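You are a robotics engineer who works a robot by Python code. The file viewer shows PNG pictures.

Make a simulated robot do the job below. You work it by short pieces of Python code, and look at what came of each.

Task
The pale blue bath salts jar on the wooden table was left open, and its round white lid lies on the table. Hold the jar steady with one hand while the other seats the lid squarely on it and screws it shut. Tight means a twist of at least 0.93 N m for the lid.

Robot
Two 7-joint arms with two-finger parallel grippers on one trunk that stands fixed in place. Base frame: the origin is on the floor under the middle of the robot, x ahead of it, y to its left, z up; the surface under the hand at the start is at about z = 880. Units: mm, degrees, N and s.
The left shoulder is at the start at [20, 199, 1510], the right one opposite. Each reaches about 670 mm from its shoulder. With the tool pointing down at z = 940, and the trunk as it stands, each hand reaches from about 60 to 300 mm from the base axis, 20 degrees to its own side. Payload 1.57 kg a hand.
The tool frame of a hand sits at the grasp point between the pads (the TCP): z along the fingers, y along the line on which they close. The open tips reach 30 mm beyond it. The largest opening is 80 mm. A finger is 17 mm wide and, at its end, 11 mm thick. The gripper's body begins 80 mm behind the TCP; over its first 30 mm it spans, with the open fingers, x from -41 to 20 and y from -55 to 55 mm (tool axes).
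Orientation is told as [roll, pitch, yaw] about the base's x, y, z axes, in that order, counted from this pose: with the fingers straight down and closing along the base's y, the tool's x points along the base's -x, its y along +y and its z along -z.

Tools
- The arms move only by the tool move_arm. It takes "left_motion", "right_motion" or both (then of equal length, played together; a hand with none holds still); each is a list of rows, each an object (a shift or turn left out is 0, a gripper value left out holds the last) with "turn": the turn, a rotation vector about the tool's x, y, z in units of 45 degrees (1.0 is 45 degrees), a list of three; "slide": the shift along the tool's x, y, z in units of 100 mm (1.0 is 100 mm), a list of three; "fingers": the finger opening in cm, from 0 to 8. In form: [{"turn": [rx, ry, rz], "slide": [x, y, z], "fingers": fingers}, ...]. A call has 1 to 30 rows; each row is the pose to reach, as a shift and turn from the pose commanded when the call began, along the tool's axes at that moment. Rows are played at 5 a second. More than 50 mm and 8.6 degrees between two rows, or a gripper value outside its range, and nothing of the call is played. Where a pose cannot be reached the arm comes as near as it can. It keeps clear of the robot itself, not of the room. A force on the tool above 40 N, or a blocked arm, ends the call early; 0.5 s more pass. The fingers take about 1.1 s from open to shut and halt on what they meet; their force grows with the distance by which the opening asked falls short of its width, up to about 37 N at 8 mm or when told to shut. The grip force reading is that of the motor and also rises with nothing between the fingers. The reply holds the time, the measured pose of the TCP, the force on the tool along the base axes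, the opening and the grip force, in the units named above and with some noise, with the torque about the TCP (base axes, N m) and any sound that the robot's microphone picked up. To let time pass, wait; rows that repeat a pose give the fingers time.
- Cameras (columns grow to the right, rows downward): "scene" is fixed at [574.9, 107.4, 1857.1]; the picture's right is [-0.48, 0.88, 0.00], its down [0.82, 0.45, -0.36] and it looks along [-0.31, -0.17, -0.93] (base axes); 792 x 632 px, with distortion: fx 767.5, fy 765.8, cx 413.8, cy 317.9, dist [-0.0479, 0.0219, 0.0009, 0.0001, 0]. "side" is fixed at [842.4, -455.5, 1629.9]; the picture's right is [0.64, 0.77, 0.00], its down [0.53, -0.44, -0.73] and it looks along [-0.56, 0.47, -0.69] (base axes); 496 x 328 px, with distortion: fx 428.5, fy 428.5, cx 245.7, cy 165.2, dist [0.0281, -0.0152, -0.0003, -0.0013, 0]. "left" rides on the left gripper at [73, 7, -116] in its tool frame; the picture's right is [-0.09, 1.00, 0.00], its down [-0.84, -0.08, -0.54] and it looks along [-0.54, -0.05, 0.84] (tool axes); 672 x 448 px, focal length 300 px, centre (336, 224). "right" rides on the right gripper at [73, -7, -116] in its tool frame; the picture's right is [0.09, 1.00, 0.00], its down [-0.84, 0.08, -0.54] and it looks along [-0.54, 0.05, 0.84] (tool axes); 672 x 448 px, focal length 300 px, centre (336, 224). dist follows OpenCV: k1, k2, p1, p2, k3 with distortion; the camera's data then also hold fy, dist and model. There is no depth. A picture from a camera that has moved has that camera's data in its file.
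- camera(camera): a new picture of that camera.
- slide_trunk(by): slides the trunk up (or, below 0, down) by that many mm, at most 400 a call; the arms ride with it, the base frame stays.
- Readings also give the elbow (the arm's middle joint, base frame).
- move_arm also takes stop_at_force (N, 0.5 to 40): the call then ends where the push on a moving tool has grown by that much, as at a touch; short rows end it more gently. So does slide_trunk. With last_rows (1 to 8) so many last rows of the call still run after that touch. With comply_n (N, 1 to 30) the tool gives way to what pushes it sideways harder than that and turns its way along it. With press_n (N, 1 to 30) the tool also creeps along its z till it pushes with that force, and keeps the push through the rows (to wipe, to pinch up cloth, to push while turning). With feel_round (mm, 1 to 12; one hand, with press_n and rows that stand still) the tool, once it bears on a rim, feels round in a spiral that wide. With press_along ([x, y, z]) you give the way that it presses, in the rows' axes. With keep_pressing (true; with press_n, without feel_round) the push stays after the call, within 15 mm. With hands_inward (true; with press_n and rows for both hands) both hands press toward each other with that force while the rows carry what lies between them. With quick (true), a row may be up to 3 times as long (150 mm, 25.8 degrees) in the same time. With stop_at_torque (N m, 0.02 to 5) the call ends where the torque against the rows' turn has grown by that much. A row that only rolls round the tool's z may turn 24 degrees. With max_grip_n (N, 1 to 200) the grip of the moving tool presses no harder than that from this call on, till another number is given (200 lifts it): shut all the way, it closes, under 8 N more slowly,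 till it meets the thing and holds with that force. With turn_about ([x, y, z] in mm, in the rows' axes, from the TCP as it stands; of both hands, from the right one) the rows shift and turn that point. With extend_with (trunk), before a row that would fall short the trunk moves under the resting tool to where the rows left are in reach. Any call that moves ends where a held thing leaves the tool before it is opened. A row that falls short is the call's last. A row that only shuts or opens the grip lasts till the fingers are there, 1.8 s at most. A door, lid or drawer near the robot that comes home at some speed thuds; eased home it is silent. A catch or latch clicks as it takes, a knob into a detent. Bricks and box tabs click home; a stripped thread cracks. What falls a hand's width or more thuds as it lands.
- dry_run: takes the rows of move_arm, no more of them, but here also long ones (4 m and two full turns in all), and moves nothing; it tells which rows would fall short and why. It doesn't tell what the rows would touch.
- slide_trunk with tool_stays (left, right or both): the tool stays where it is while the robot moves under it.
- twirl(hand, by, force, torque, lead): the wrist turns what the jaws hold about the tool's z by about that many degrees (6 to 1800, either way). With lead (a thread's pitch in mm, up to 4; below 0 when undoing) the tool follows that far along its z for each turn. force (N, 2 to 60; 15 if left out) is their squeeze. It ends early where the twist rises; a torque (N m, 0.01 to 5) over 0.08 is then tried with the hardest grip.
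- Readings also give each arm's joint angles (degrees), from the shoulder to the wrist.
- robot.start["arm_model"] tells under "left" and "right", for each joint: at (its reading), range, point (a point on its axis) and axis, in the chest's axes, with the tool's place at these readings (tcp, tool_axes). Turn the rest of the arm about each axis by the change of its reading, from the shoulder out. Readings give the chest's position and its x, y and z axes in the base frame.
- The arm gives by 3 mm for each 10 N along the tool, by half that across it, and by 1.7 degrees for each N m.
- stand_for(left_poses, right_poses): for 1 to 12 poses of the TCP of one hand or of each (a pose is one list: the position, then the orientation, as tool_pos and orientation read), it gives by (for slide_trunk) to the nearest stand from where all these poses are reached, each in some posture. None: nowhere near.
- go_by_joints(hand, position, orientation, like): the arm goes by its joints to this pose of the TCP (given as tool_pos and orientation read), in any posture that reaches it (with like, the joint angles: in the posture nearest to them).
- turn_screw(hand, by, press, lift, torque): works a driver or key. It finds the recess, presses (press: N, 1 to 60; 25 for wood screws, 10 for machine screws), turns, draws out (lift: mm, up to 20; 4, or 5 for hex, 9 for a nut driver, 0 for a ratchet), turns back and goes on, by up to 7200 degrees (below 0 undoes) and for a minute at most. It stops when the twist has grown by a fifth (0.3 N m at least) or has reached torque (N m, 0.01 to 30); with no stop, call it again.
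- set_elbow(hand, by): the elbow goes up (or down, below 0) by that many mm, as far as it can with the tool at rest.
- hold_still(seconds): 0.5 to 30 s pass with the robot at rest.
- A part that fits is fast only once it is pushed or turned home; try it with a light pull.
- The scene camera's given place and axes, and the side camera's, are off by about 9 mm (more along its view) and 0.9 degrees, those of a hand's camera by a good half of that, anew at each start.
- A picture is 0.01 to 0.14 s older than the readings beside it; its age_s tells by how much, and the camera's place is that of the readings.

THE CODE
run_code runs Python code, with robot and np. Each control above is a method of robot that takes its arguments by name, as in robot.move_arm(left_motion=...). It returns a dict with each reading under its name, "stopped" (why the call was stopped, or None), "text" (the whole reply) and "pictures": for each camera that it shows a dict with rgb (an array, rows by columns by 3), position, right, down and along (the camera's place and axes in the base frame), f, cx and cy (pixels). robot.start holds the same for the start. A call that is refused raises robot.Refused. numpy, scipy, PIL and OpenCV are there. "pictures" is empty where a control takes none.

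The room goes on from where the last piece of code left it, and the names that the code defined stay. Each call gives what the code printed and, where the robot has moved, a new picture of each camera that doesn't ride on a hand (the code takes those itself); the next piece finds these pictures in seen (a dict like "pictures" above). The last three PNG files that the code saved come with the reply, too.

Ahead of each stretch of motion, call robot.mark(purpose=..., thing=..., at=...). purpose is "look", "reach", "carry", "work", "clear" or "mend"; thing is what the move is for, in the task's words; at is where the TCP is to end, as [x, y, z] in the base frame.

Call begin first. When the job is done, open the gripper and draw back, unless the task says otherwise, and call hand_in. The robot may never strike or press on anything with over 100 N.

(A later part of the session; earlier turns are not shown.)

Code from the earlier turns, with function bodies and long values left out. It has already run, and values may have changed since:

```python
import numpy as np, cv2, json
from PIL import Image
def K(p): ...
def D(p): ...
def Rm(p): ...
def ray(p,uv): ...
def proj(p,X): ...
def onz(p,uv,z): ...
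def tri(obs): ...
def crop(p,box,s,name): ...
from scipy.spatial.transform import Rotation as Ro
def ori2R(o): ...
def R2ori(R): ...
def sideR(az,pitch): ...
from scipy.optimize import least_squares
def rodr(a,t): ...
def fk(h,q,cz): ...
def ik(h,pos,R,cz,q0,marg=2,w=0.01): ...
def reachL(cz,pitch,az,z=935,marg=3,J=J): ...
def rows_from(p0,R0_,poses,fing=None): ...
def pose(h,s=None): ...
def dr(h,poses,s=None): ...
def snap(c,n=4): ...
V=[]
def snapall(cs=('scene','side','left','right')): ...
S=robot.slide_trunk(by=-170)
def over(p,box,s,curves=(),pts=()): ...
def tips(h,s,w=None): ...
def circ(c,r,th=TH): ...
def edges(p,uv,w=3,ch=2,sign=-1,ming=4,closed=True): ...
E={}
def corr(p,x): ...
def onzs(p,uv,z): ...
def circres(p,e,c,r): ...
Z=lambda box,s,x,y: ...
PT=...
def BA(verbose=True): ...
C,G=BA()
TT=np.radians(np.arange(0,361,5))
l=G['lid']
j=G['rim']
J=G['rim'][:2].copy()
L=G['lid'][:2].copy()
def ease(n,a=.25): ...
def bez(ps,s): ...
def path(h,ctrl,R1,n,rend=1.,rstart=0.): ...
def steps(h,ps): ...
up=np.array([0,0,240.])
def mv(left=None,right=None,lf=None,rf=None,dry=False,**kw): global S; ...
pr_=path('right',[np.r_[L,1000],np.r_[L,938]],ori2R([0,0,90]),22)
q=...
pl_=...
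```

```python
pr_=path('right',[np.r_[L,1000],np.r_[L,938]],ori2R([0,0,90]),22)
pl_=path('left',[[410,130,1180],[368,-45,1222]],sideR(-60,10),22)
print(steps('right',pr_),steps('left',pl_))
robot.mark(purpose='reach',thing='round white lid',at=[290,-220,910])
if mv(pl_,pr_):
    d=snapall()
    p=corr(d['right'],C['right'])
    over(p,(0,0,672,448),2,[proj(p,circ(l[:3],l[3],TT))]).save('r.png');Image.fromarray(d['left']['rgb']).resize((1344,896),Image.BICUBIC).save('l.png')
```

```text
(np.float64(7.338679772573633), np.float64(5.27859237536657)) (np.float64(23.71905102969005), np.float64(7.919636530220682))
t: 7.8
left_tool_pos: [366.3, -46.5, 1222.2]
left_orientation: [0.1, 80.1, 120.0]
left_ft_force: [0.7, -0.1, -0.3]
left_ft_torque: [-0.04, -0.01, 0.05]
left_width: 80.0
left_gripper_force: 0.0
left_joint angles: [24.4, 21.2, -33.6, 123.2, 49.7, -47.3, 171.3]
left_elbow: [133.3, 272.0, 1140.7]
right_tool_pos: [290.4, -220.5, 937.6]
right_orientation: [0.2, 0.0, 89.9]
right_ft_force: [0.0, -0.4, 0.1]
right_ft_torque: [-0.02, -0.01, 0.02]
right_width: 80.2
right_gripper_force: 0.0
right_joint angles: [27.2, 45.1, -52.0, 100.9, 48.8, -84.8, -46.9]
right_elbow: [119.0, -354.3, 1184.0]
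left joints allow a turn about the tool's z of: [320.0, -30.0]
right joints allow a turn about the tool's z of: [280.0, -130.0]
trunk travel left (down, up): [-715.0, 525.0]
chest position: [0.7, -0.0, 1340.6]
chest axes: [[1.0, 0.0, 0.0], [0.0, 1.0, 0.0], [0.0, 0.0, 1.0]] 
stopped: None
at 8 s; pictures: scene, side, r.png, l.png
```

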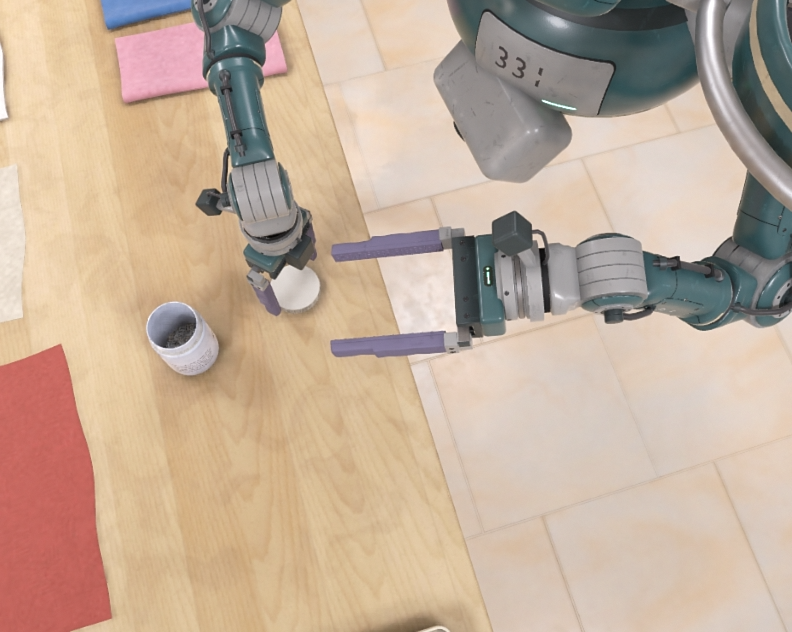

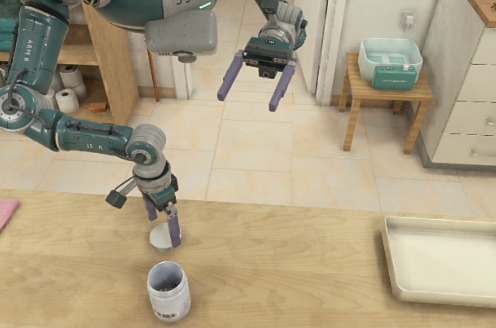

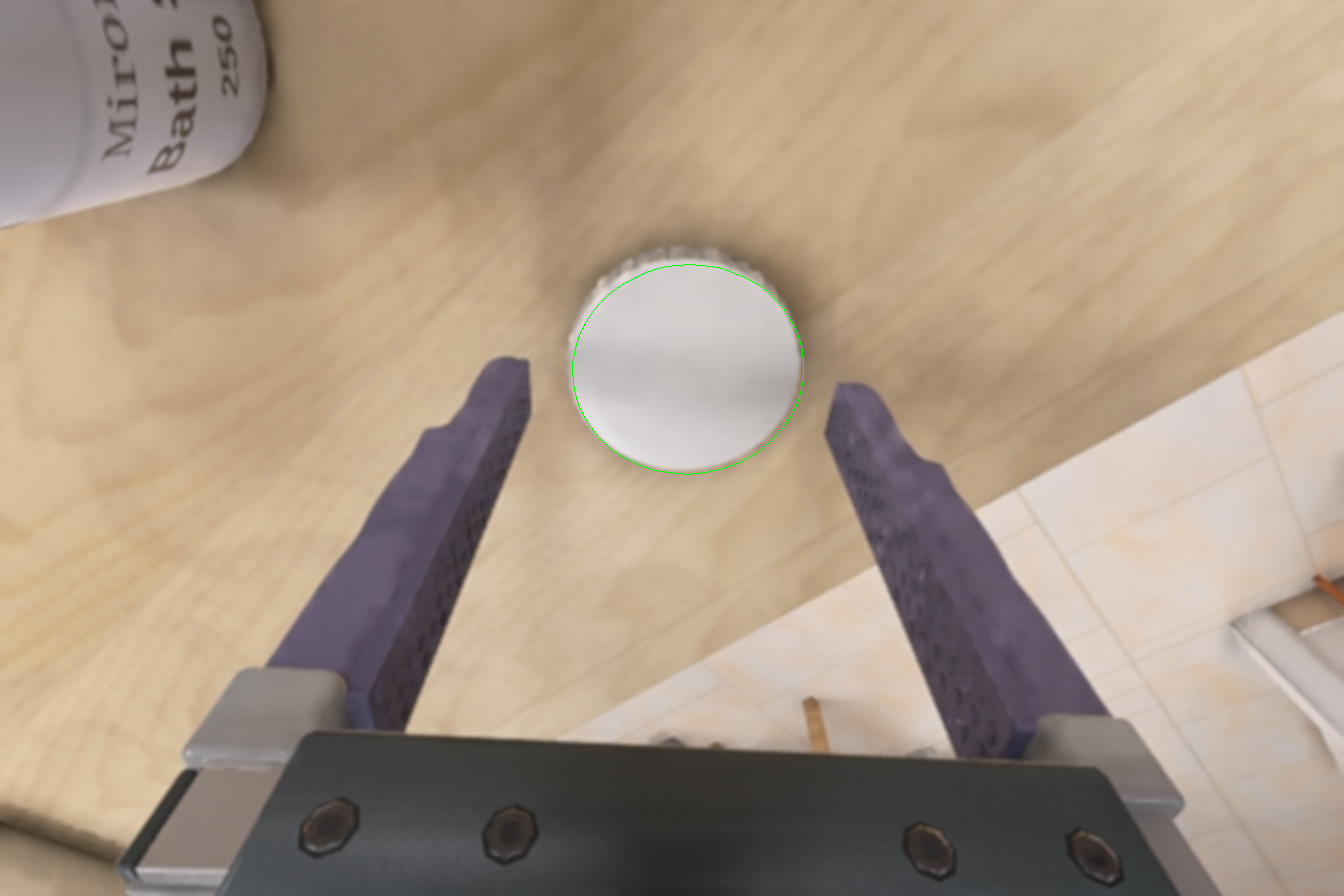

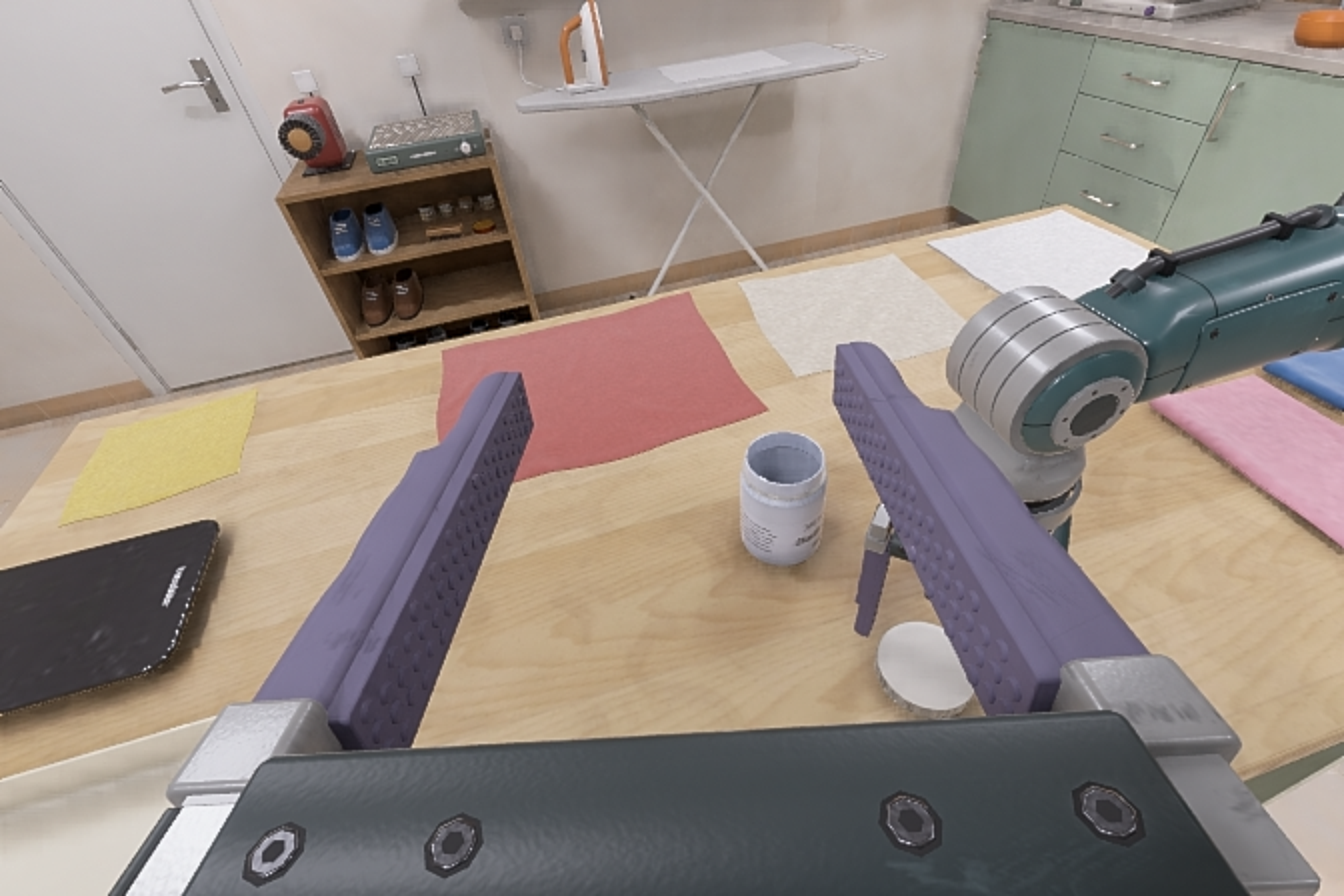

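```python
p=corr(V[2]['right'],C['right']);e=edges(p,proj(p,circ(l[:3],l[3]))+[-1,-2.2],w=2.5);E['lid2']=(2,'right',e)
im1=over(p,(270,110,420,260),4,[],e)
p=corr(V[2]['left'],C['left']);c0=proj(p,circ(j[:3],j[3]));print(c0.mean(0))
c0=c0-(c0.max(0)+c0.min(0))/2+[391.7,228.8];e=edges(p,c0,w=2,ch=0,sign=1);E['rim2']=(2,'left',e)
im2=over(p,(345,200,445,300),6,[],e)
c0=proj(p,circ(l[:3],l[3]));print(c0.min(0));c0=c0-c0.min(0)+[438,310.5];e=edges(p,c0,w=2,ch=(-.3,0,1));e=e[(e[:,0]-470)<(e[:,1]-312)*.4-2];E['lid2l']=(2,'left',e)
im3=over(p,(410,280,510,380),6,[proj(p,t) for t in tips('right',S)],e)
W=Image.new('RGB',(1800,600))
for i,m in enumerate([im1,im2,im3]): W.paste(m,(i*600,0))
W.save('a.png')
PT['pa'].append((2,'left',(397.5,188)));PT['r1']=[(2,'left',(383.8,204.8)),(1,'scene',(61.8,344.3))]
C,G=BA()
```

```text
[390.7 226.2]
[437.3 307.7]
{'prior': 0.81, 'hv': 0.38, 'ft': 0.46, 'lid0': 0.17, 'lid1': 0.14, 'lids': 0.2, 'lidd': 0.14, 'rim0': 0.27, 'rims': 0.21, 'rimd': 0.17, 'lid2': 0.43, 'rim2': 0.16, 'lid2l': 0.18, 'pa': 0.39, 'pb': 0.26, 'rc': 0.52, 'r1': 0.03}
scene [4.8, 3.52, 6.05, 0.16, -0.39, -0.18] [3.4, 3.22, 1.93, 0.19, 0.2, 0.12]
side [-1.62, -3.8, 0.26, -0.03, -0.08, -0.25] [3.15, 3.9, 2.67, 0.23, 0.19, 0.18]
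left [-1.07, 1.43, 5.84, -0.36, 0.02, 0.03] [0.47, 0.73, 1.14, 0.16, 0.12, 0.15]
right [-2.27, -7.09, 0.99, 0.27, 0.27, -0.54] [0.53, 0.62, 0.96, 0.16, 0.15, 0.17]
finger [ 8.1 30.1  0.3]
lid [ 290.6 -220.3  890.1   33.8] [0.4 0.4 0.9 0.1]
rim [ 430.8 -295.3  975.7   29.3] [0.5 0.6 1.  0.1]
pa [ 504.1 -527.4  878.5]
pb [ 317.  -693.3  873.8]
rc [ 756.3 -191.6  880.6]
r1 [ 508.9 -455.3  878.7]
at 8 s; pictures: a.png
```

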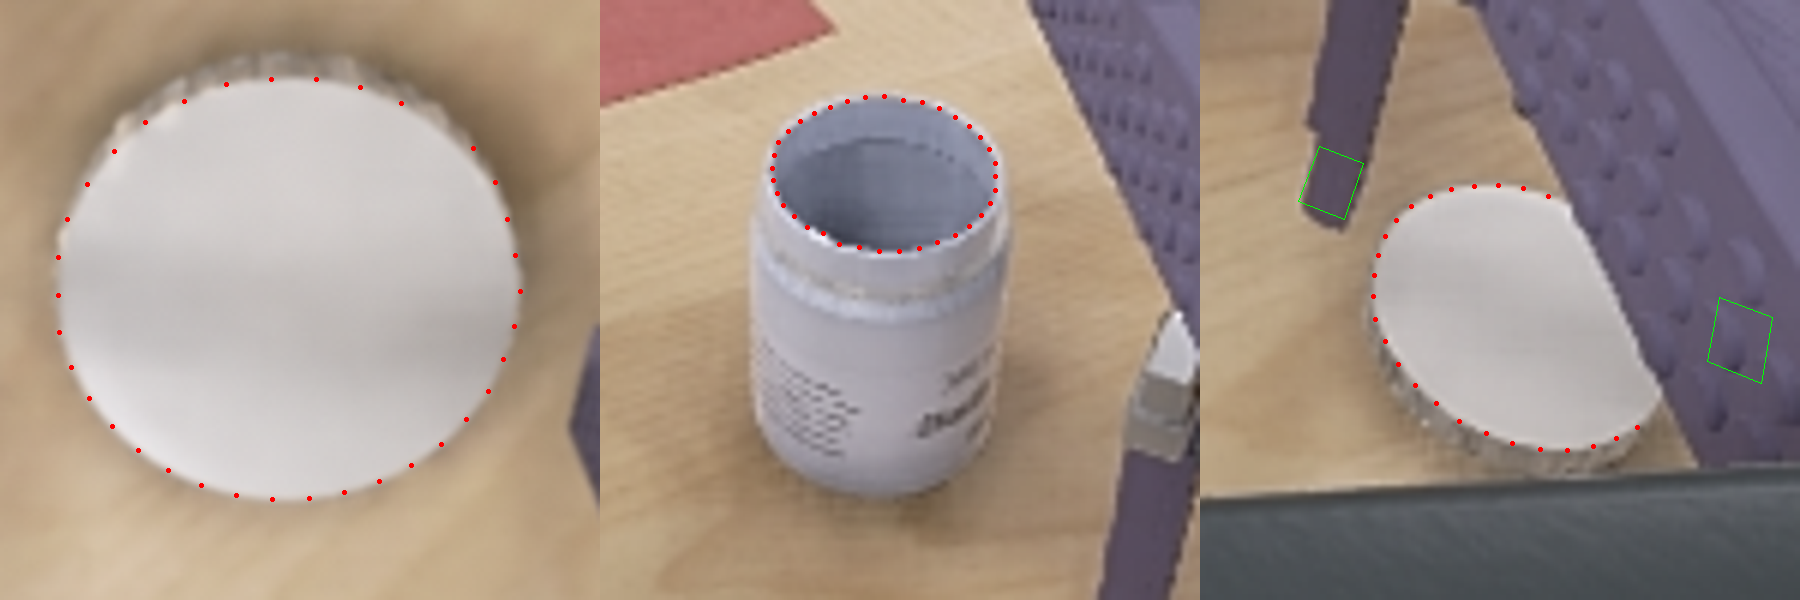

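```python
l=G['lid'];j=G['rim'];L=l[:2].copy();J=j[:2].copy()
robot.mark(purpose='reach',thing='round white lid',at=[290.6,-220.3,909.5])
pr_=path('right',[np.r_[L,909.3]],ori2R([0,0,90]),6)
if mv(None,pr_,stop_at_force=4):
    d=snapall()
    p=corr(d['right'],C['right'])
    im1=over(p,(240,110,440,290),4,[proj(p,circ(l[:3],l[3],TT))]+[proj(p,t) for t in tips('right',S)])
    p=corr(d['left'],C['left']);im2=over(p,(410,280,500,370),8,[proj(p,circ([*L,877],l[3],TT))])
    W=Image.new('RGB',(1520,720));W.paste(im1,(0,0));W.paste(im2,(800,0));W.save('a.png')
```

```text
t: 9.9
left_tool_pos: [366.3, -46.3, 1222.1]
left_orientation: [0.1, 80.2, 120.1]
left_ft_force: [0.1, 0.1, -0.1]
left_ft_torque: [0.01, 0.01, 0.02]
left_width: 80.0
left_gripper_force: 0.1
left_joint angles: [24.3, 21.3, -33.6, 123.1, 49.8, -47.1, 171.2]
left_elbow: [133.3, 272.0, 1140.7]
right_tool_pos: [291.2, -219.1, 910.4]
right_orientation: [-0.1, -0.3, 90.3]
right_ft_force: [-0.4, 0.1, 1.7]
right_ft_torque: [0.01, 0.05, -0.02]
right_width: 80.2
right_gripper_force: 0.1
right_joint angles: [25.7, 42.9, -53.4, 95.0, 46.6, -79.6, -49.4]
right_elbow: [114.0, -347.5, 1179.1]
right joints allow a turn about the tool's z of: [280.0, -130.0]
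trunk travel left (down, up): [-716.0, 524.0]
chest position: [0.7, -0.0, 1340.5]
chest axes: [[1.0, 0.0, 0.0], [0.0, 1.0, 0.0], [0.0, 0.0, 1.0]]
stopped in row 6 (right hand): the force on the tool changed by as much as was asked; the commanded pose now lies on the row's line, as far along as the tool got 
stopped: stopped in row 6 (right hand): the force on the tool changed by as much as was asked; the commanded pose now lies on the row's line, as far along as the tool got
at 10 s; pictures: scene, side, a.png
```

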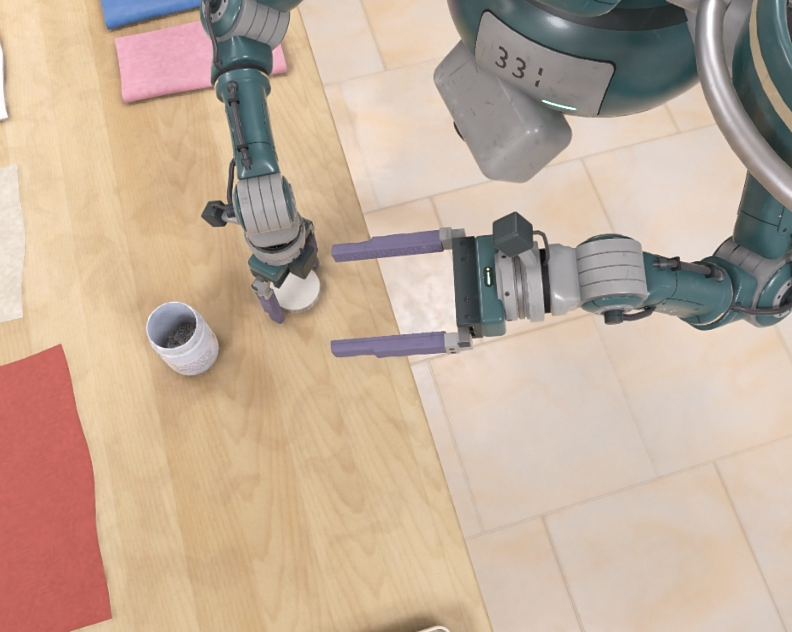

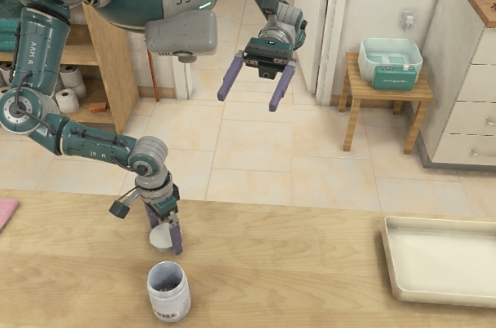

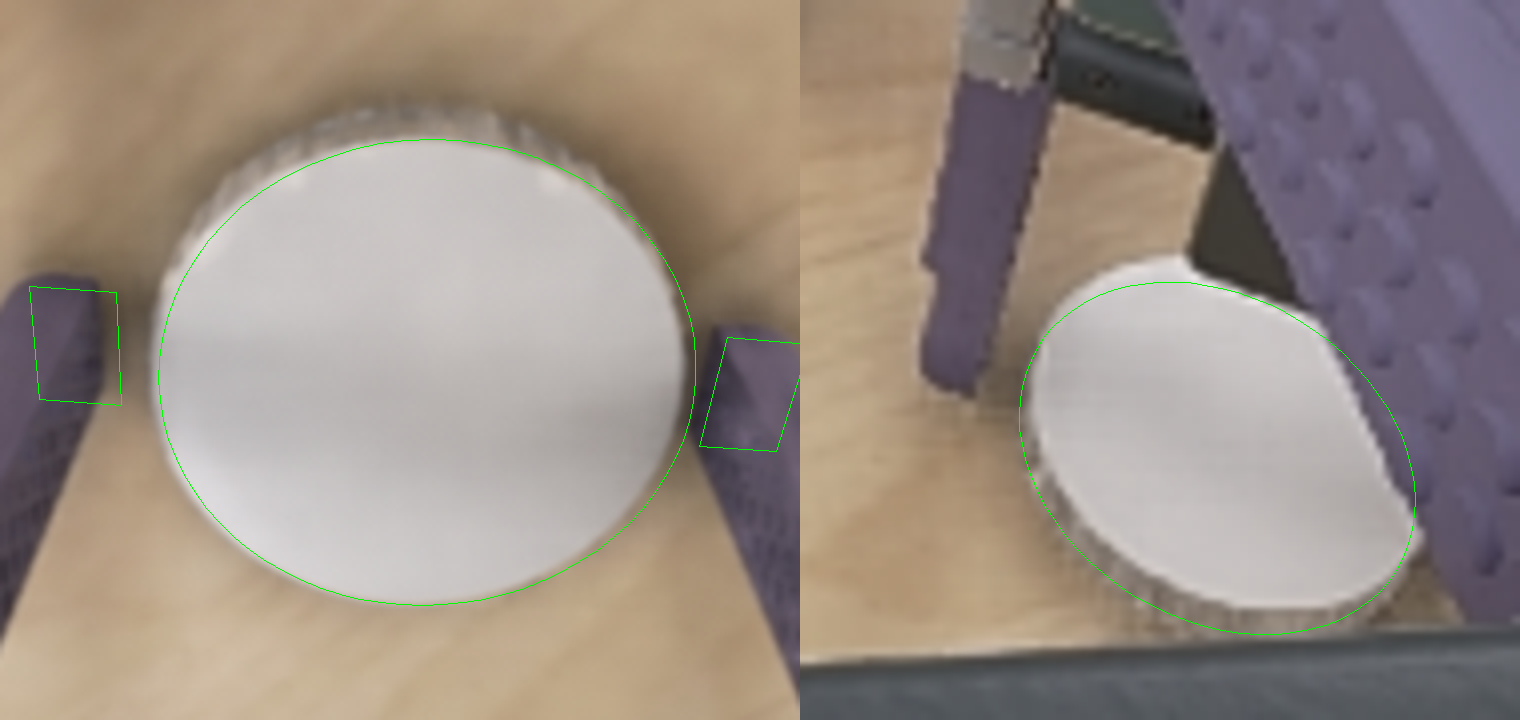

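```python
MT={}
for h in ['left','right']:
    a=[];b=[]
    for v in V:
        p,R=pose(h,v['S']);a.append(R.T@(v[h]['position']-p));b.append(Rm(v[h])@R);print(h,a[-1],Ro.from_matrix(b[-1]).as_euler('xyz',degrees=True).round(2).tolist())
    MT[h]=(np.mean(a[:3],0),Ro.from_matrix(b[:3]).mean().as_matrix())
def toolcam(h,p):
    q=dict(p);q['position']=MT[h][0];q['right'],q['down'],q['along']=MT[h][1];return corr(q,C[h])
def tcp_from_cam(h,p):
    R=Rm(p).T@MT[h][1];return p['position']-R@MT[h][0],R
pp,RR=tcp_from_cam('right',V[3]['right']);print(pp,R2ori(RR))
for k in range(3): print(robot.camera(camera='right')['pictures']['right']['position'])
p=corr(V[3]['right'],C['right']);e=edges(p,proj(p,circ(l[:3],l[3]))+[-2,-.5],w=2.5)
q=toolcam('right',V[3]['right'])
s=least_squares(lambda x:circres(q,e,x,33.8),[0,0,20.],loss='soft_l1',f_scale=.5);print('lid in tool',s.x,np.std(s.fun))
```

```text
left [  73.8    7.4 -116.7] [-3.32, 32.65, -96.18]
left [  75.     6.2 -115.7] [-3.31, 32.69, -96.14]
left [  72.1    6.9 -116.9] [-3.53, 32.67, -96.34]
left [  72.1    6.7 -116.8] [-3.45, 32.7, -96.37]
right [  72.9   -6.3 -115.7] [3.46, 32.66, -83.63]
right [  71.5   -6.3 -116.8] [3.51, 32.89, -83.68]
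right [  72.5   -7.8 -116.4] [3.31, 32.67, -83.82]
right [  72.7   -8.1 -116.1] [3.34, 32.71, -83.7]
[ 292.7 -219.6  910.1] [-0.2 -0.3 90.3]
[ 299.5 -292.4 1026.1]
[ 299.5 -292.4 1026.1]
[ 299.5 -292.4 1026.1]
lid in tool [ 0.6  0.9 20.7] 0.613232190135952
at 10 s; pictures: none, as the robot has not moved
```

```python
robot.mark(purpose='reach',thing='round white lid',at=[290.8,-220,911.3])
S=robot.move_arm(right_motion=[{'slide':[.005,.005,-.009],'fingers':0}]*4);print(S['text'],S['stopped'])
d=snapall();q=toolcam('right',d['right'])
e=edges(q,proj(q,circ([0,0,21.5],33.8)),w=2.5)
s=least_squares(lambda x:circres(q,e,x,33.8),[0,0,20.],loss='soft_l1',f_scale=.5);print('lid in tool',s.x,np.std(s.fun))
over(q,(240,110,440,290),5,[proj(q,circ([0,0,21.5],33.8,TT))],e).save('a.png')
```

```text
t: 11.1
left_tool_pos: [366.3, -46.3, 1222.1]
left_orientation: [0.0, 80.2, 120.0]
left_ft_force: [0.9, -0.7, 0.0]
left_mean force: [0.16, -0.08, -0.21]
left_ft_torque: [0.01, -0.02, -0.03]
left_width: 80.0
left_gripper_force: 0.0
left_joint angles: [24.3, 21.3, -33.6, 123.2, 49.8, -47.1, 171.2]
left_elbow: [133.3, 272.0, 1140.7]
right_tool_pos: [290.3, -219.8, 910.5]
right_orientation: [-0.3, 0.2, 90.3]
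right_ft_force: [-0.8, -0.5, -1.2]
right_mean force: [0.17, -0.1, 0.05]
right_ft_torque: [-0.02, 0.03, 0.01]
right_width: 66.7
right_gripper_force: 36.5
right_joint angles: [25.6, 43.2, -53.5, 95.7, 46.2, -79.9, -48.8]
right_elbow: [116.6, -348.0, 1176.7]
right joints allow a turn about the tool's z of: [280.0, -130.0]
trunk travel left (down, up): [-716.0, 524.0]
chest position: [0.7, -0.0, 1340.6]
chest axes: [[1.0, 0.0, 0.0], [0.0, 1.0, 0.0], [0.0, 0.0, 1.0]] None
lid in tool [ 0.1 -0.4 21.5] 0.515082450461994
at 11 s; pictures: scene, side, a.png
```

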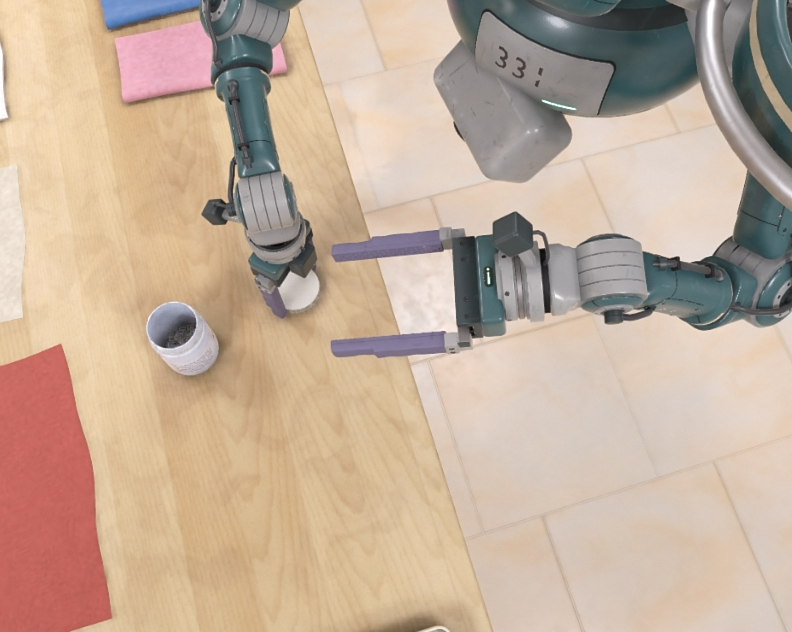

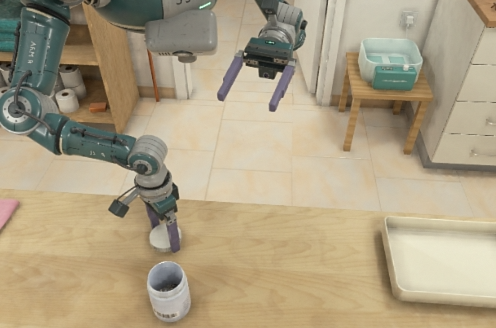

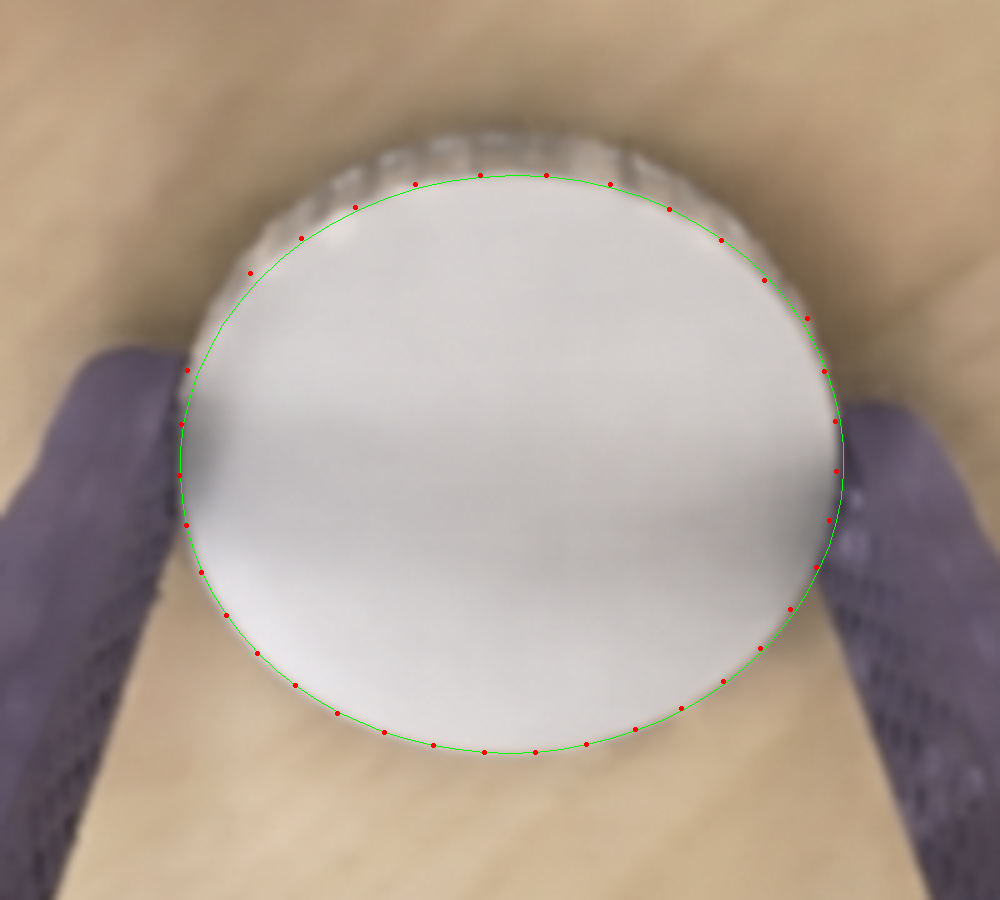

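```python
for w in [(300,-330),(320,-350)]:
    Rw=ori2R([0,0,130])
    seq=[(np.r_[w,940],Rw)]+[(np.r_[w,940+k],Rw) for k in (60,120,180,240,300)]
    print(w,dr('right',seq)['text'][:140])
RL=sideR(-62,10)
for cz in [1070,1085,1100]:
    up=np.array([0,0,1340.6-cz]);g=np.r_[J,935]
    print(cz,dr('left',[(g-b*RL[:,2]+up,RL) for b in(200,150,100,60,30,15,-10)])['text'][:140])
```

```text
(300, -330) right hand would fall short: row 6 (row 6: the arm would meet the robot's body; short by 51.0 mm and 0.0 degrees; the last pose is in reach 
(320, -350) right hand would fall short: row 6 (row 6: the arm would meet the robot's body; short by 21.0 mm and 0.0 degrees; the last pose is in reach 
1070 left hand would fall short: row 5, 6, 7 (row 5: the arm would meet the robot's body; short by 30.0 mm and 0.0 degrees; no clear posture reac
1085 left hand would fall short: row 5, 6, 7 (row 5: the arm would meet the robot's body; short by 29.0 mm and 0.0 degrees; no clear posture reac
1100 left hand would fall short: row 5, 6, 7 (row 5: the arm would meet the robot's body; short by 31.0 mm and 0.0 degrees; no clear posture reac
at 11 s; pictures: scene, side
```

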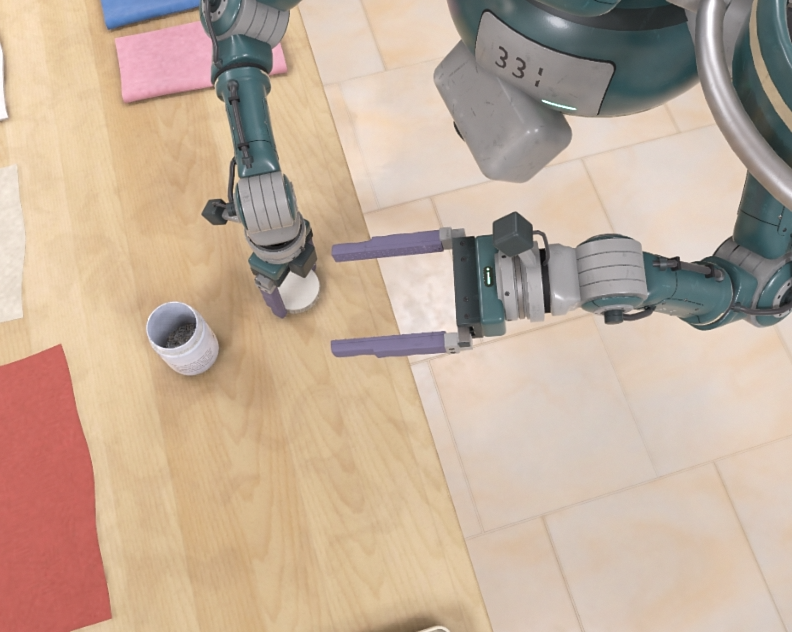

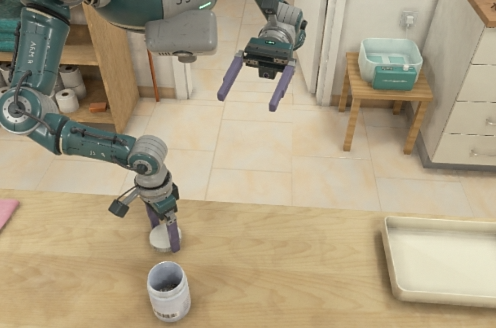

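```python
robot.mark(purpose='carry',thing='round white lid',at=[312,-360,950])
pr_=path('right',[np.r_[L,955],[305,-300,950],[312,-360,950]],ori2R([0,0,135]),10,rstart=.1)
print(steps('right',pr_))
if mv(None,pr_):
    d=snapall();q=toolcam('right',d['right'])
    over(q,(0,0,672,448),2,[proj(q,circ([0,0,21.5],33.8,TT))]).save('a.png')
    for cz in [1070,1085,1100]:
        up=np.array([0,0,1340.6-cz]);g=np.r_[J,935]
        print(cz,dr('left',[(g-b*RL[:,2]+up,RL) for b in(200,150,100,60,30,15,-10)])['text'][:140])
```

```text
(np.float64(24.546748538660378), np.float64(6.408724876876226))
t: 13.6
left_tool_pos: [366.4, -46.3, 1222.1]
left_orientation: [0.0, 80.2, 120.0]
left_ft_force: [1.3, 0.1, 0.6]
left_ft_torque: [-0.02, -0.02, 0.02]
left_width: 80.0
left_gripper_force: 0.0
left_joint angles: [24.3, 21.3, -33.6, 123.1, 49.8, -47.1, 171.2]
left_elbow: [133.3, 272.0, 1140.7]
right_tool_pos: [311.4, -359.5, 950.0]
right_orientation: [-0.2, 0.2, 134.7]
right_ft_force: [-1.0, 0.0, 0.3]
right_ft_torque: [0.02, -0.01, 0.01]
right_width: 66.7
right_gripper_force: 36.9
right_joint angles: [32.2, 61.0, -51.9, 83.5, 66.6, -72.4, -117.7]
right_elbow: [102.3, -398.1, 1232.8]
right joints allow a turn about the tool's z of: [360.0, -50.0]
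trunk travel left (down, up): [-716.0, 524.0]
chest position: [0.7, -0.0, 1340.6]
chest axes: [[1.0, 0.0, 0.0], [0.0, 1.0, 0.0], [0.0, 0.0, 1.0]] 
stopped: None
1070 left hand would fall short: row 5, 6, 7 (row 5: the arm would meet the robot's body; short by 30.0 mm and 0.0 degrees; no clear posture reac
1085 left hand would fall short: row 5, 6, 7 (row 5: the arm would meet the robot's body; short by 29.0 mm and 0.0 degrees; no clear posture reac
1100 left hand would fall short: row 5, 6, 7 (row 5: the arm would meet the robot's body; short by 31.0 mm and 0.0 degrees; no clear posture reac
at 14 s; pictures: scene, side, a.png
```

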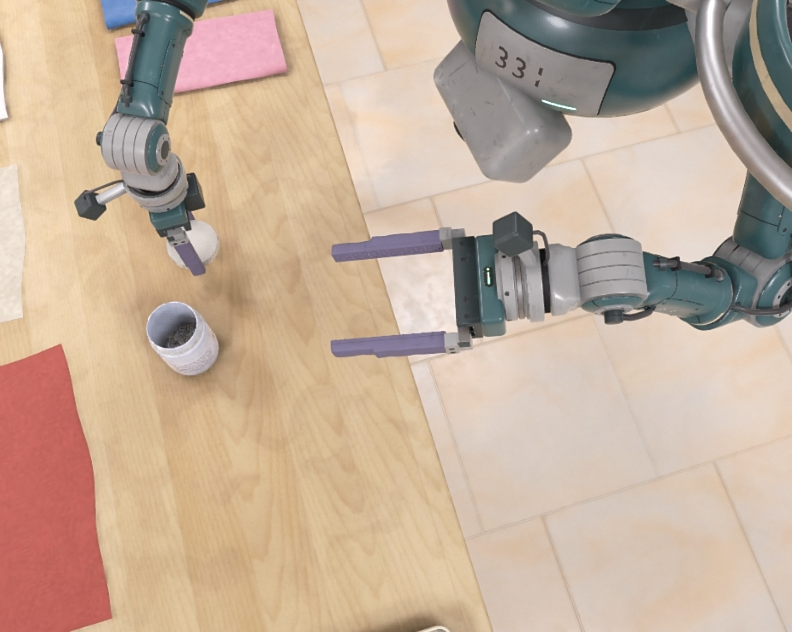

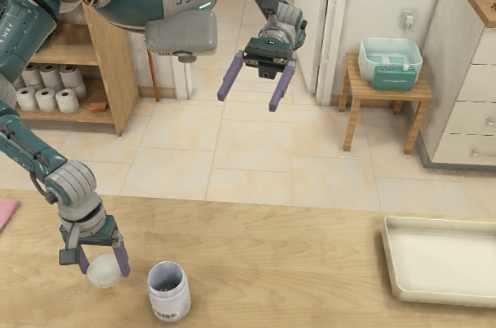

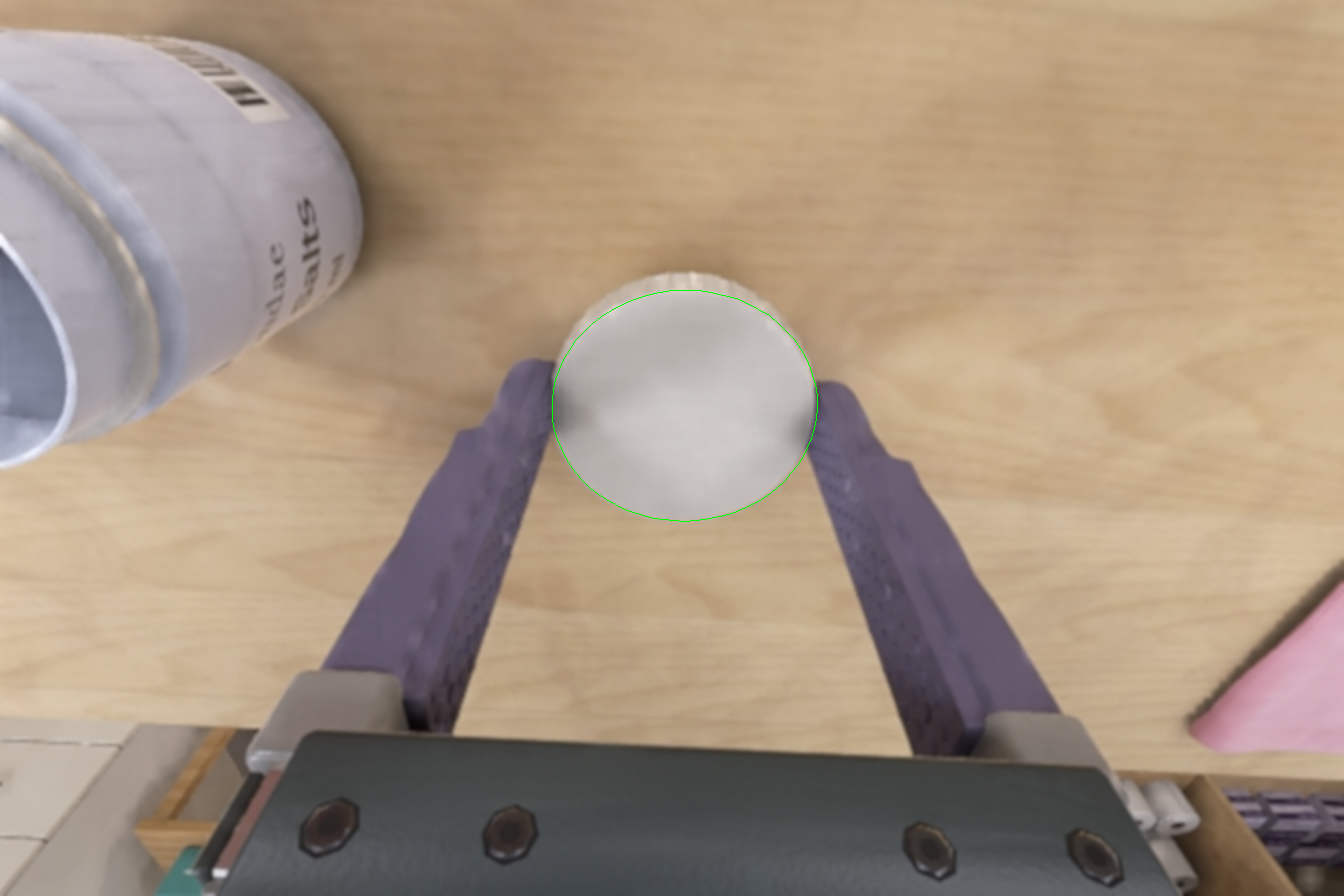

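```python
import re
def short(t): return re.sub(r'; (no clear|the last pose|another|with extend).*',lambda m:' ['+m.group(1)+']',t.replace('left hand would fall short: ','').replace('right hand would fall short: ',''))
up=np.array([0,0,1340.6-1085]);g=np.r_[J,935]
for az,pitch in [(-62,10),(-61,7),(-60,5),(-62,5),(-64,7),(-64,10),(-66,10),(-66,15)]:
    R=sideR(az,pitch)
    for name,pre in [('straight',[(g-b*R[:,2]+up,R) for b in(200,150,100)]),('out',[(g-150*R[:,2]+up+[30,15,0],R)]),('high',[(g-150*R[:,2]+up+[0,0,50],R)])]:
        print(az,pitch,name,short(dr('left',pre+[(g-b*R[:,2]+up,R) for b in(75,60,45,30,15,-10)])['text']))
```

```text
-62 10 straight row 7, 8, 9 (row 7: the arm would meet the robot's body; short by 14.0 mm and 0.0 degrees [no clear]
-62 10 out row 4, 5, 6, 7 (row 4: the arm would meet the robot's body; short by 7.0 mm and 0.0 degrees [no clear]
-62 10 high row 5, 6, 7 (row 5: the arm would meet the robot's body; short by 13.0 mm and 0.0 degrees [no clear]
-61 7 straight row 6, 7, 8, 9 (row 6: the arm would meet the robot's body; short by 14.0 mm and 0.0 degrees [no clear]
-61 7 out row 4, 5, 6, 7 (row 4: the arm would meet the robot's body; short by 7.0 mm and 0.0 degrees [no clear]
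-61 7 high row 5, 6, 7 (row 5: the arm would meet the robot's body; short by 15.0 mm and 0.0 degrees [no clear]
-60 5 straight row 6, 7, 8, 9 (row 6: the arm would meet the robot's body; short by 14.0 mm and 0.0 degrees [no clear]
-60 5 out row 4, 5, 6, 7 (row 4: the arm would meet the robot's body; short by 13.0 mm and 0.0 degrees [no clear]
-60 5 high row 4, 5, 6, 7 (row 4: the arm would meet the robot's body; short by 12.0 mm and 0.0 degrees [no clear]
-62 5 straight row 6, 8, 9 (row 6: the arm would meet the robot's body; short by 7.0 mm and 0.0 degrees [no clear]
-62 5 out row 4, 6, 7 (row 4: the arm would meet the robot's body; short by 14.0 mm and 0.0 degrees [no clear]
-62 5 high row 5, 6, 7 (row 5: the arm would meet the robot's body; short by 15.0 mm and 0.0 degrees [no clear]
-64 7 straight row 7, 9 (row 7: the arm would meet the robot's body; short by 14.0 mm and 0.0 degrees [no clear]
-64 7 out row 6, 7 (row 6: the arm would meet the robot's body; short by 15.0 mm and 0.0 degrees [no clear]
-64 7 high row 5, 7 (row 5: the arm would meet the robot's body; short by 8.0 mm and 0.0 degrees [no clear]
-64 10 straight row 7, 8, 9 (row 7: the arm would meet the robot's body; short by 15.0 mm and 0.0 degrees [no clear]
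-64 10 out row 5, 6, 7 (row 5: the arm would meet the robot's body; short by 14.0 mm and 0.0 degrees [no clear]
-64 10 high row 5, 6, 7 (row 5: the arm would meet the robot's body; short by 14.0 mm and 0.0 degrees [no clear]
-66 10 straight row 7, 9 (row 7: the arm would meet the robot's body; short by 15.0 mm and 0.0 degrees [no clear]
-66 10 out row 5, 7 (row 5: the arm would meet the robot's body; short by 8.0 mm and 0.0 degrees [no clear]
-66 10 high row 5, 7 (row 5: the arm would meet the robot's body; short by 8.0 mm and 0.0 degrees [no clear]
-66 15 straight row 7, 8, 9 (row 7: the arm would meet the robot's body; short by 14.0 mm and 0.0 degrees [no clear]
-66 15 out row 5, 6, 7 (row 5: the arm would meet the robot's body; short by 15.0 mm and 0.0 degrees [no clear]
-66 15 high row 5, 6, 7 (row 5: the arm would meet the robot's body; short by 14.0 mm and 0.0 degrees [no clear]
at 14 s; pictures: scene, side
```

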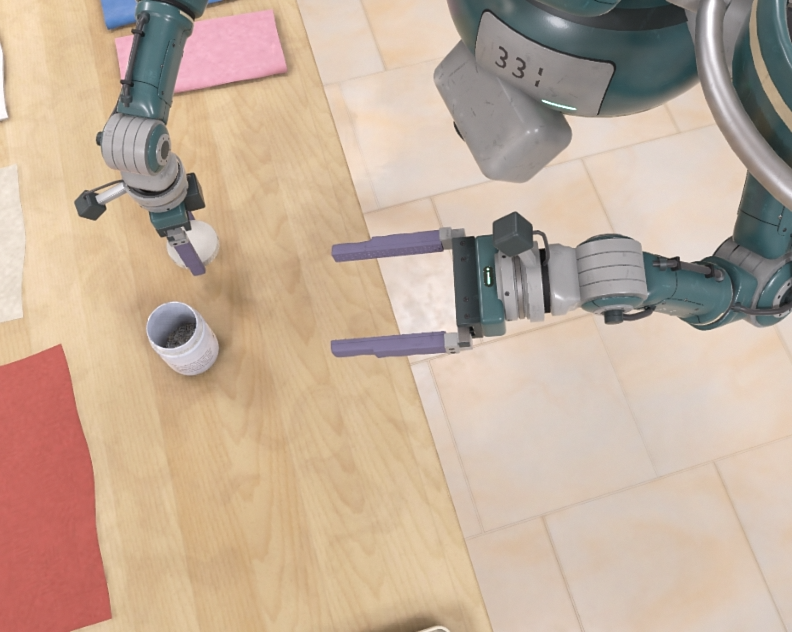

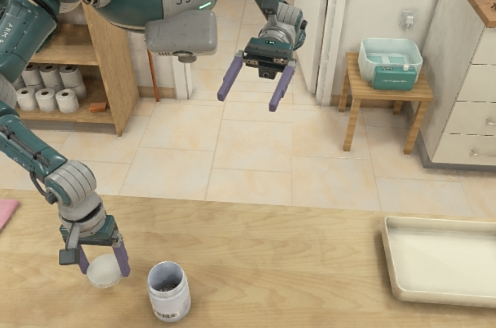

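```python
def approach(az0,p0,az1,p1,bs,up=np.zeros(3),z=935,b0=150,b1=12):
    out=[]
    for b in bs:
        s=np.clip((b0-b)/(b0-b1),0,1);R=sideR(az0+(az1-az0)*s,p0+(p1-p0)*s);out.append((np.r_[J,z]-b*R[:,2]+up,R))
    return out
for cz in [1085]:
  up=np.array([0,0,1340.6-cz])
  for az0,p0 in [(-70,10),(-70,18),(-78,10),(-78,18),(-66,22)]:
    for az1,p1 in [(-64,8),(-66,10),(-68,12),(-68,15),(-70,12)]:
        a=approach(az0,p0,az1,p1,(150,120,90,75,60,45,30,20,12),up)
        g,R=a[-1];g2=g+[-15,35,0]
        rest=[((g+g2)/2,R),(g2,R)]+[(g2-[0,0,k],R) for k in(20,40,60,80)]+[(g2-[0,0,80]-k*R[:,2],R) for k in(30,60,100)]
        print(az0,p0,az1,p1,short(dr('left',a+rest)['text']),'|',short(dr('left',a+[(g+22*R[:,2],R)])['text']))
```

```text
-70 10 -64 8 row 7 (row 7: the arm would meet the robot's body; short by 12.0 mm and 1.0 degrees [another] | row 7, 10 (row 7: the arm would meet the robot's body; short by 12.0 mm and 1.0 degrees [no clear]
-70 10 -66 10 row 7, 9 (row 7: the arm would meet the robot's body; short by 14.0 mm and 0.0 degrees [another] | row 7, 9, 10 (row 7: the arm would meet the robot's body; short by 14.0 mm and 0.0 degrees [no clear]
-70 10 -68 12 row 7, 9 (row 7: the arm would meet the robot's body; short by 8.0 mm and 0.0 degrees [another] | row 7, 9, 10 (row 7: the arm would meet the robot's body; short by 8.0 mm and 0.0 degrees [no clear]
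-70 10 -68 15 row 7, 9 (row 7: the arm would meet the robot's body; short by 15.0 mm and 1.0 degrees [another] | row 7, 9, 10 (row 7: the arm would meet the robot's body; short by 15.0 mm and 1.0 degrees [no clear]
-70 10 -70 12 row 7 (row 7: the arm would meet the robot's body; short by 8.0 mm and 0.0 degrees [another] | row 7, 10 (row 7: the arm would meet the robot's body; short by 8.0 mm and 0.0 degrees [no clear]
-70 18 -64 8 row 7 (row 7: the arm would meet the robot's body; short by 7.0 mm and 1.0 degrees [another] | row 7, 10 (row 7: the arm would meet the robot's body; short by 7.0 mm and 1.0 degrees [no clear]
-70 18 -66 10 row 7, 9 (row 7: the arm would meet the robot's body; short by 14.0 mm and 1.0 degrees [another] | row 7, 9, 10 (row 7: the arm would meet the robot's body; short by 14.0 mm and 1.0 degrees [no clear]
-70 18 -68 12 row 7, 9 (row 7: the arm would meet the robot's body; short by 13.0 mm and 1.0 degrees [another] | row 7, 9, 10 (row 7: the arm would meet the robot's body; short by 13.0 mm and 1.0 degrees [no clear]
-70 18 -68 15 row 7, 9 (row 7: the arm would meet the robot's body; short by 15.0 mm and 0.0 degrees [another] | row 7, 9, 10 (row 7: the arm would meet the robot's body; short by 15.0 mm and 0.0 degrees [no clear]
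-70 18 -70 12 row 7 (row 7: the arm would meet the robot's body; short by 15.0 mm and 1.0 degrees [another] | row 7, 10 (row 7: the arm would meet the robot's body; short by 15.0 mm and 1.0 degrees [no clear]
-78 10 -64 8 row 7 (row 7: the arm would meet the robot's body; short by 14.0 mm and 1.0 degrees [another] | row 7, 10 (row 7: the arm would meet the robot's body; short by 14.0 mm and 1.0 degrees [no clear]
-78 10 -66 10 row 7, 9 (row 7: the arm would meet the robot's body; short by 8.0 mm and 1.0 degrees [another] | row 7, 9, 10 (row 7: the arm would meet the robot's body; short by 8.0 mm and 1.0 degrees [no clear]
-78 10 -68 12 row 7 (row 7: the arm would meet the robot's body; short by 7.0 mm and 0.0 degrees [another] | row 7, 10 (row 7: the arm would meet the robot's body; short by 7.0 mm and 0.0 degrees [no clear]
-78 10 -68 15 row 7 (row 7: the arm would meet the robot's body; short by 6.0 mm and 0.0 degrees [another] | row 7, 10 (row 7: the arm would meet the robot's body; short by 6.0 mm and 0.0 degrees [no clear]
-78 10 -70 12 row 7 (row 7: the arm would meet the robot's body; short by 6.0 mm and 0.0 degrees [another] | row 7, 10 (row 7: the arm would meet the robot's body; short by 6.0 mm and 0.0 degrees [no clear]
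-78 18 -64 8 row 7 (row 7: the arm would meet the robot's body; short by 14.0 mm and 2.0 degrees [another] | row 7, 10 (row 7: the arm would meet the robot's body; short by 14.0 mm and 2.0 degrees [no clear]
-78 18 -66 10 row 7, 9 (row 7: the arm would meet the robot's body; short by 15.0 mm and 2.0 degrees [another] | row 7, 9, 10 (row 7: the arm would meet the robot's body; short by 15.0 mm and 2.0 degrees [no clear]
-78 18 -68 12 row 7 (row 7: the arm would meet the robot's body; short by 14.0 mm and 1.0 degrees [another] | row 7, 10 (row 7: the arm would meet the robot's body; short by 14.0 mm and 1.0 degrees [no clear]
-78 18 -68 15 row 7 (row 7: the arm would meet the robot's body; short by 8.0 mm and 1.0 degrees [another] | row 7, 10 (row 7: the arm would meet the robot's body; short by 8.0 mm and 1.0 degrees [no clear]
-78 18 -70 12 row 7 (row 7: the arm would meet the robot's body; short by 14.0 mm and 1.0 degrees [another] | row 7, 10 (row 7: the arm would meet the robot's body; short by 14.0 mm and 1.0 degrees [no clear]
-66 22 -64 8 row 7, 8, 9, 10 (row 7: the arm would meet the robot's body; short by 14.0 mm and 1.0 degrees [another] | row 7, 8, 9, 10 (row 7: the arm would meet the robot's body; short by 14.0 mm and 1.0 degrees [no clear]
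-66 22 -66 10 row 7, 9 (row 7: the arm would meet the robot's body; short by 7.0 mm and 1.0 degrees [another] | row 7, 9, 10 (row 7: the arm would meet the robot's body; short by 7.0 mm and 1.0 degrees [no clear]
-66 22 -68 12 row 7, 9 (row 7: the arm would meet the robot's body; short by 7.0 mm and 1.0 degrees [another] | row 7, 9, 10 (row 7: the arm would meet the robot's body; short by 7.0 mm and 1.0 degrees [no clear]
-66 22 -68 15 row 7, 9 (row 7: the arm would meet the robot's body; short by 14.0 mm and 1.0 degrees [another] | row 7, 9, 10 (row 7: the arm would meet the robot's body; short by 14.0 mm and 1.0 degrees [no clear]
-66 22 -70 12 row 6, 9 (row 6: the arm would meet the robot's body; short by 7.0 mm and 1.0 degrees [another] | row 6, 9, 10 (row 6: the arm would meet the robot's body; short by 7.0 mm and 1.0 degrees [no clear]
at 14 s; pictures: scene, side
```

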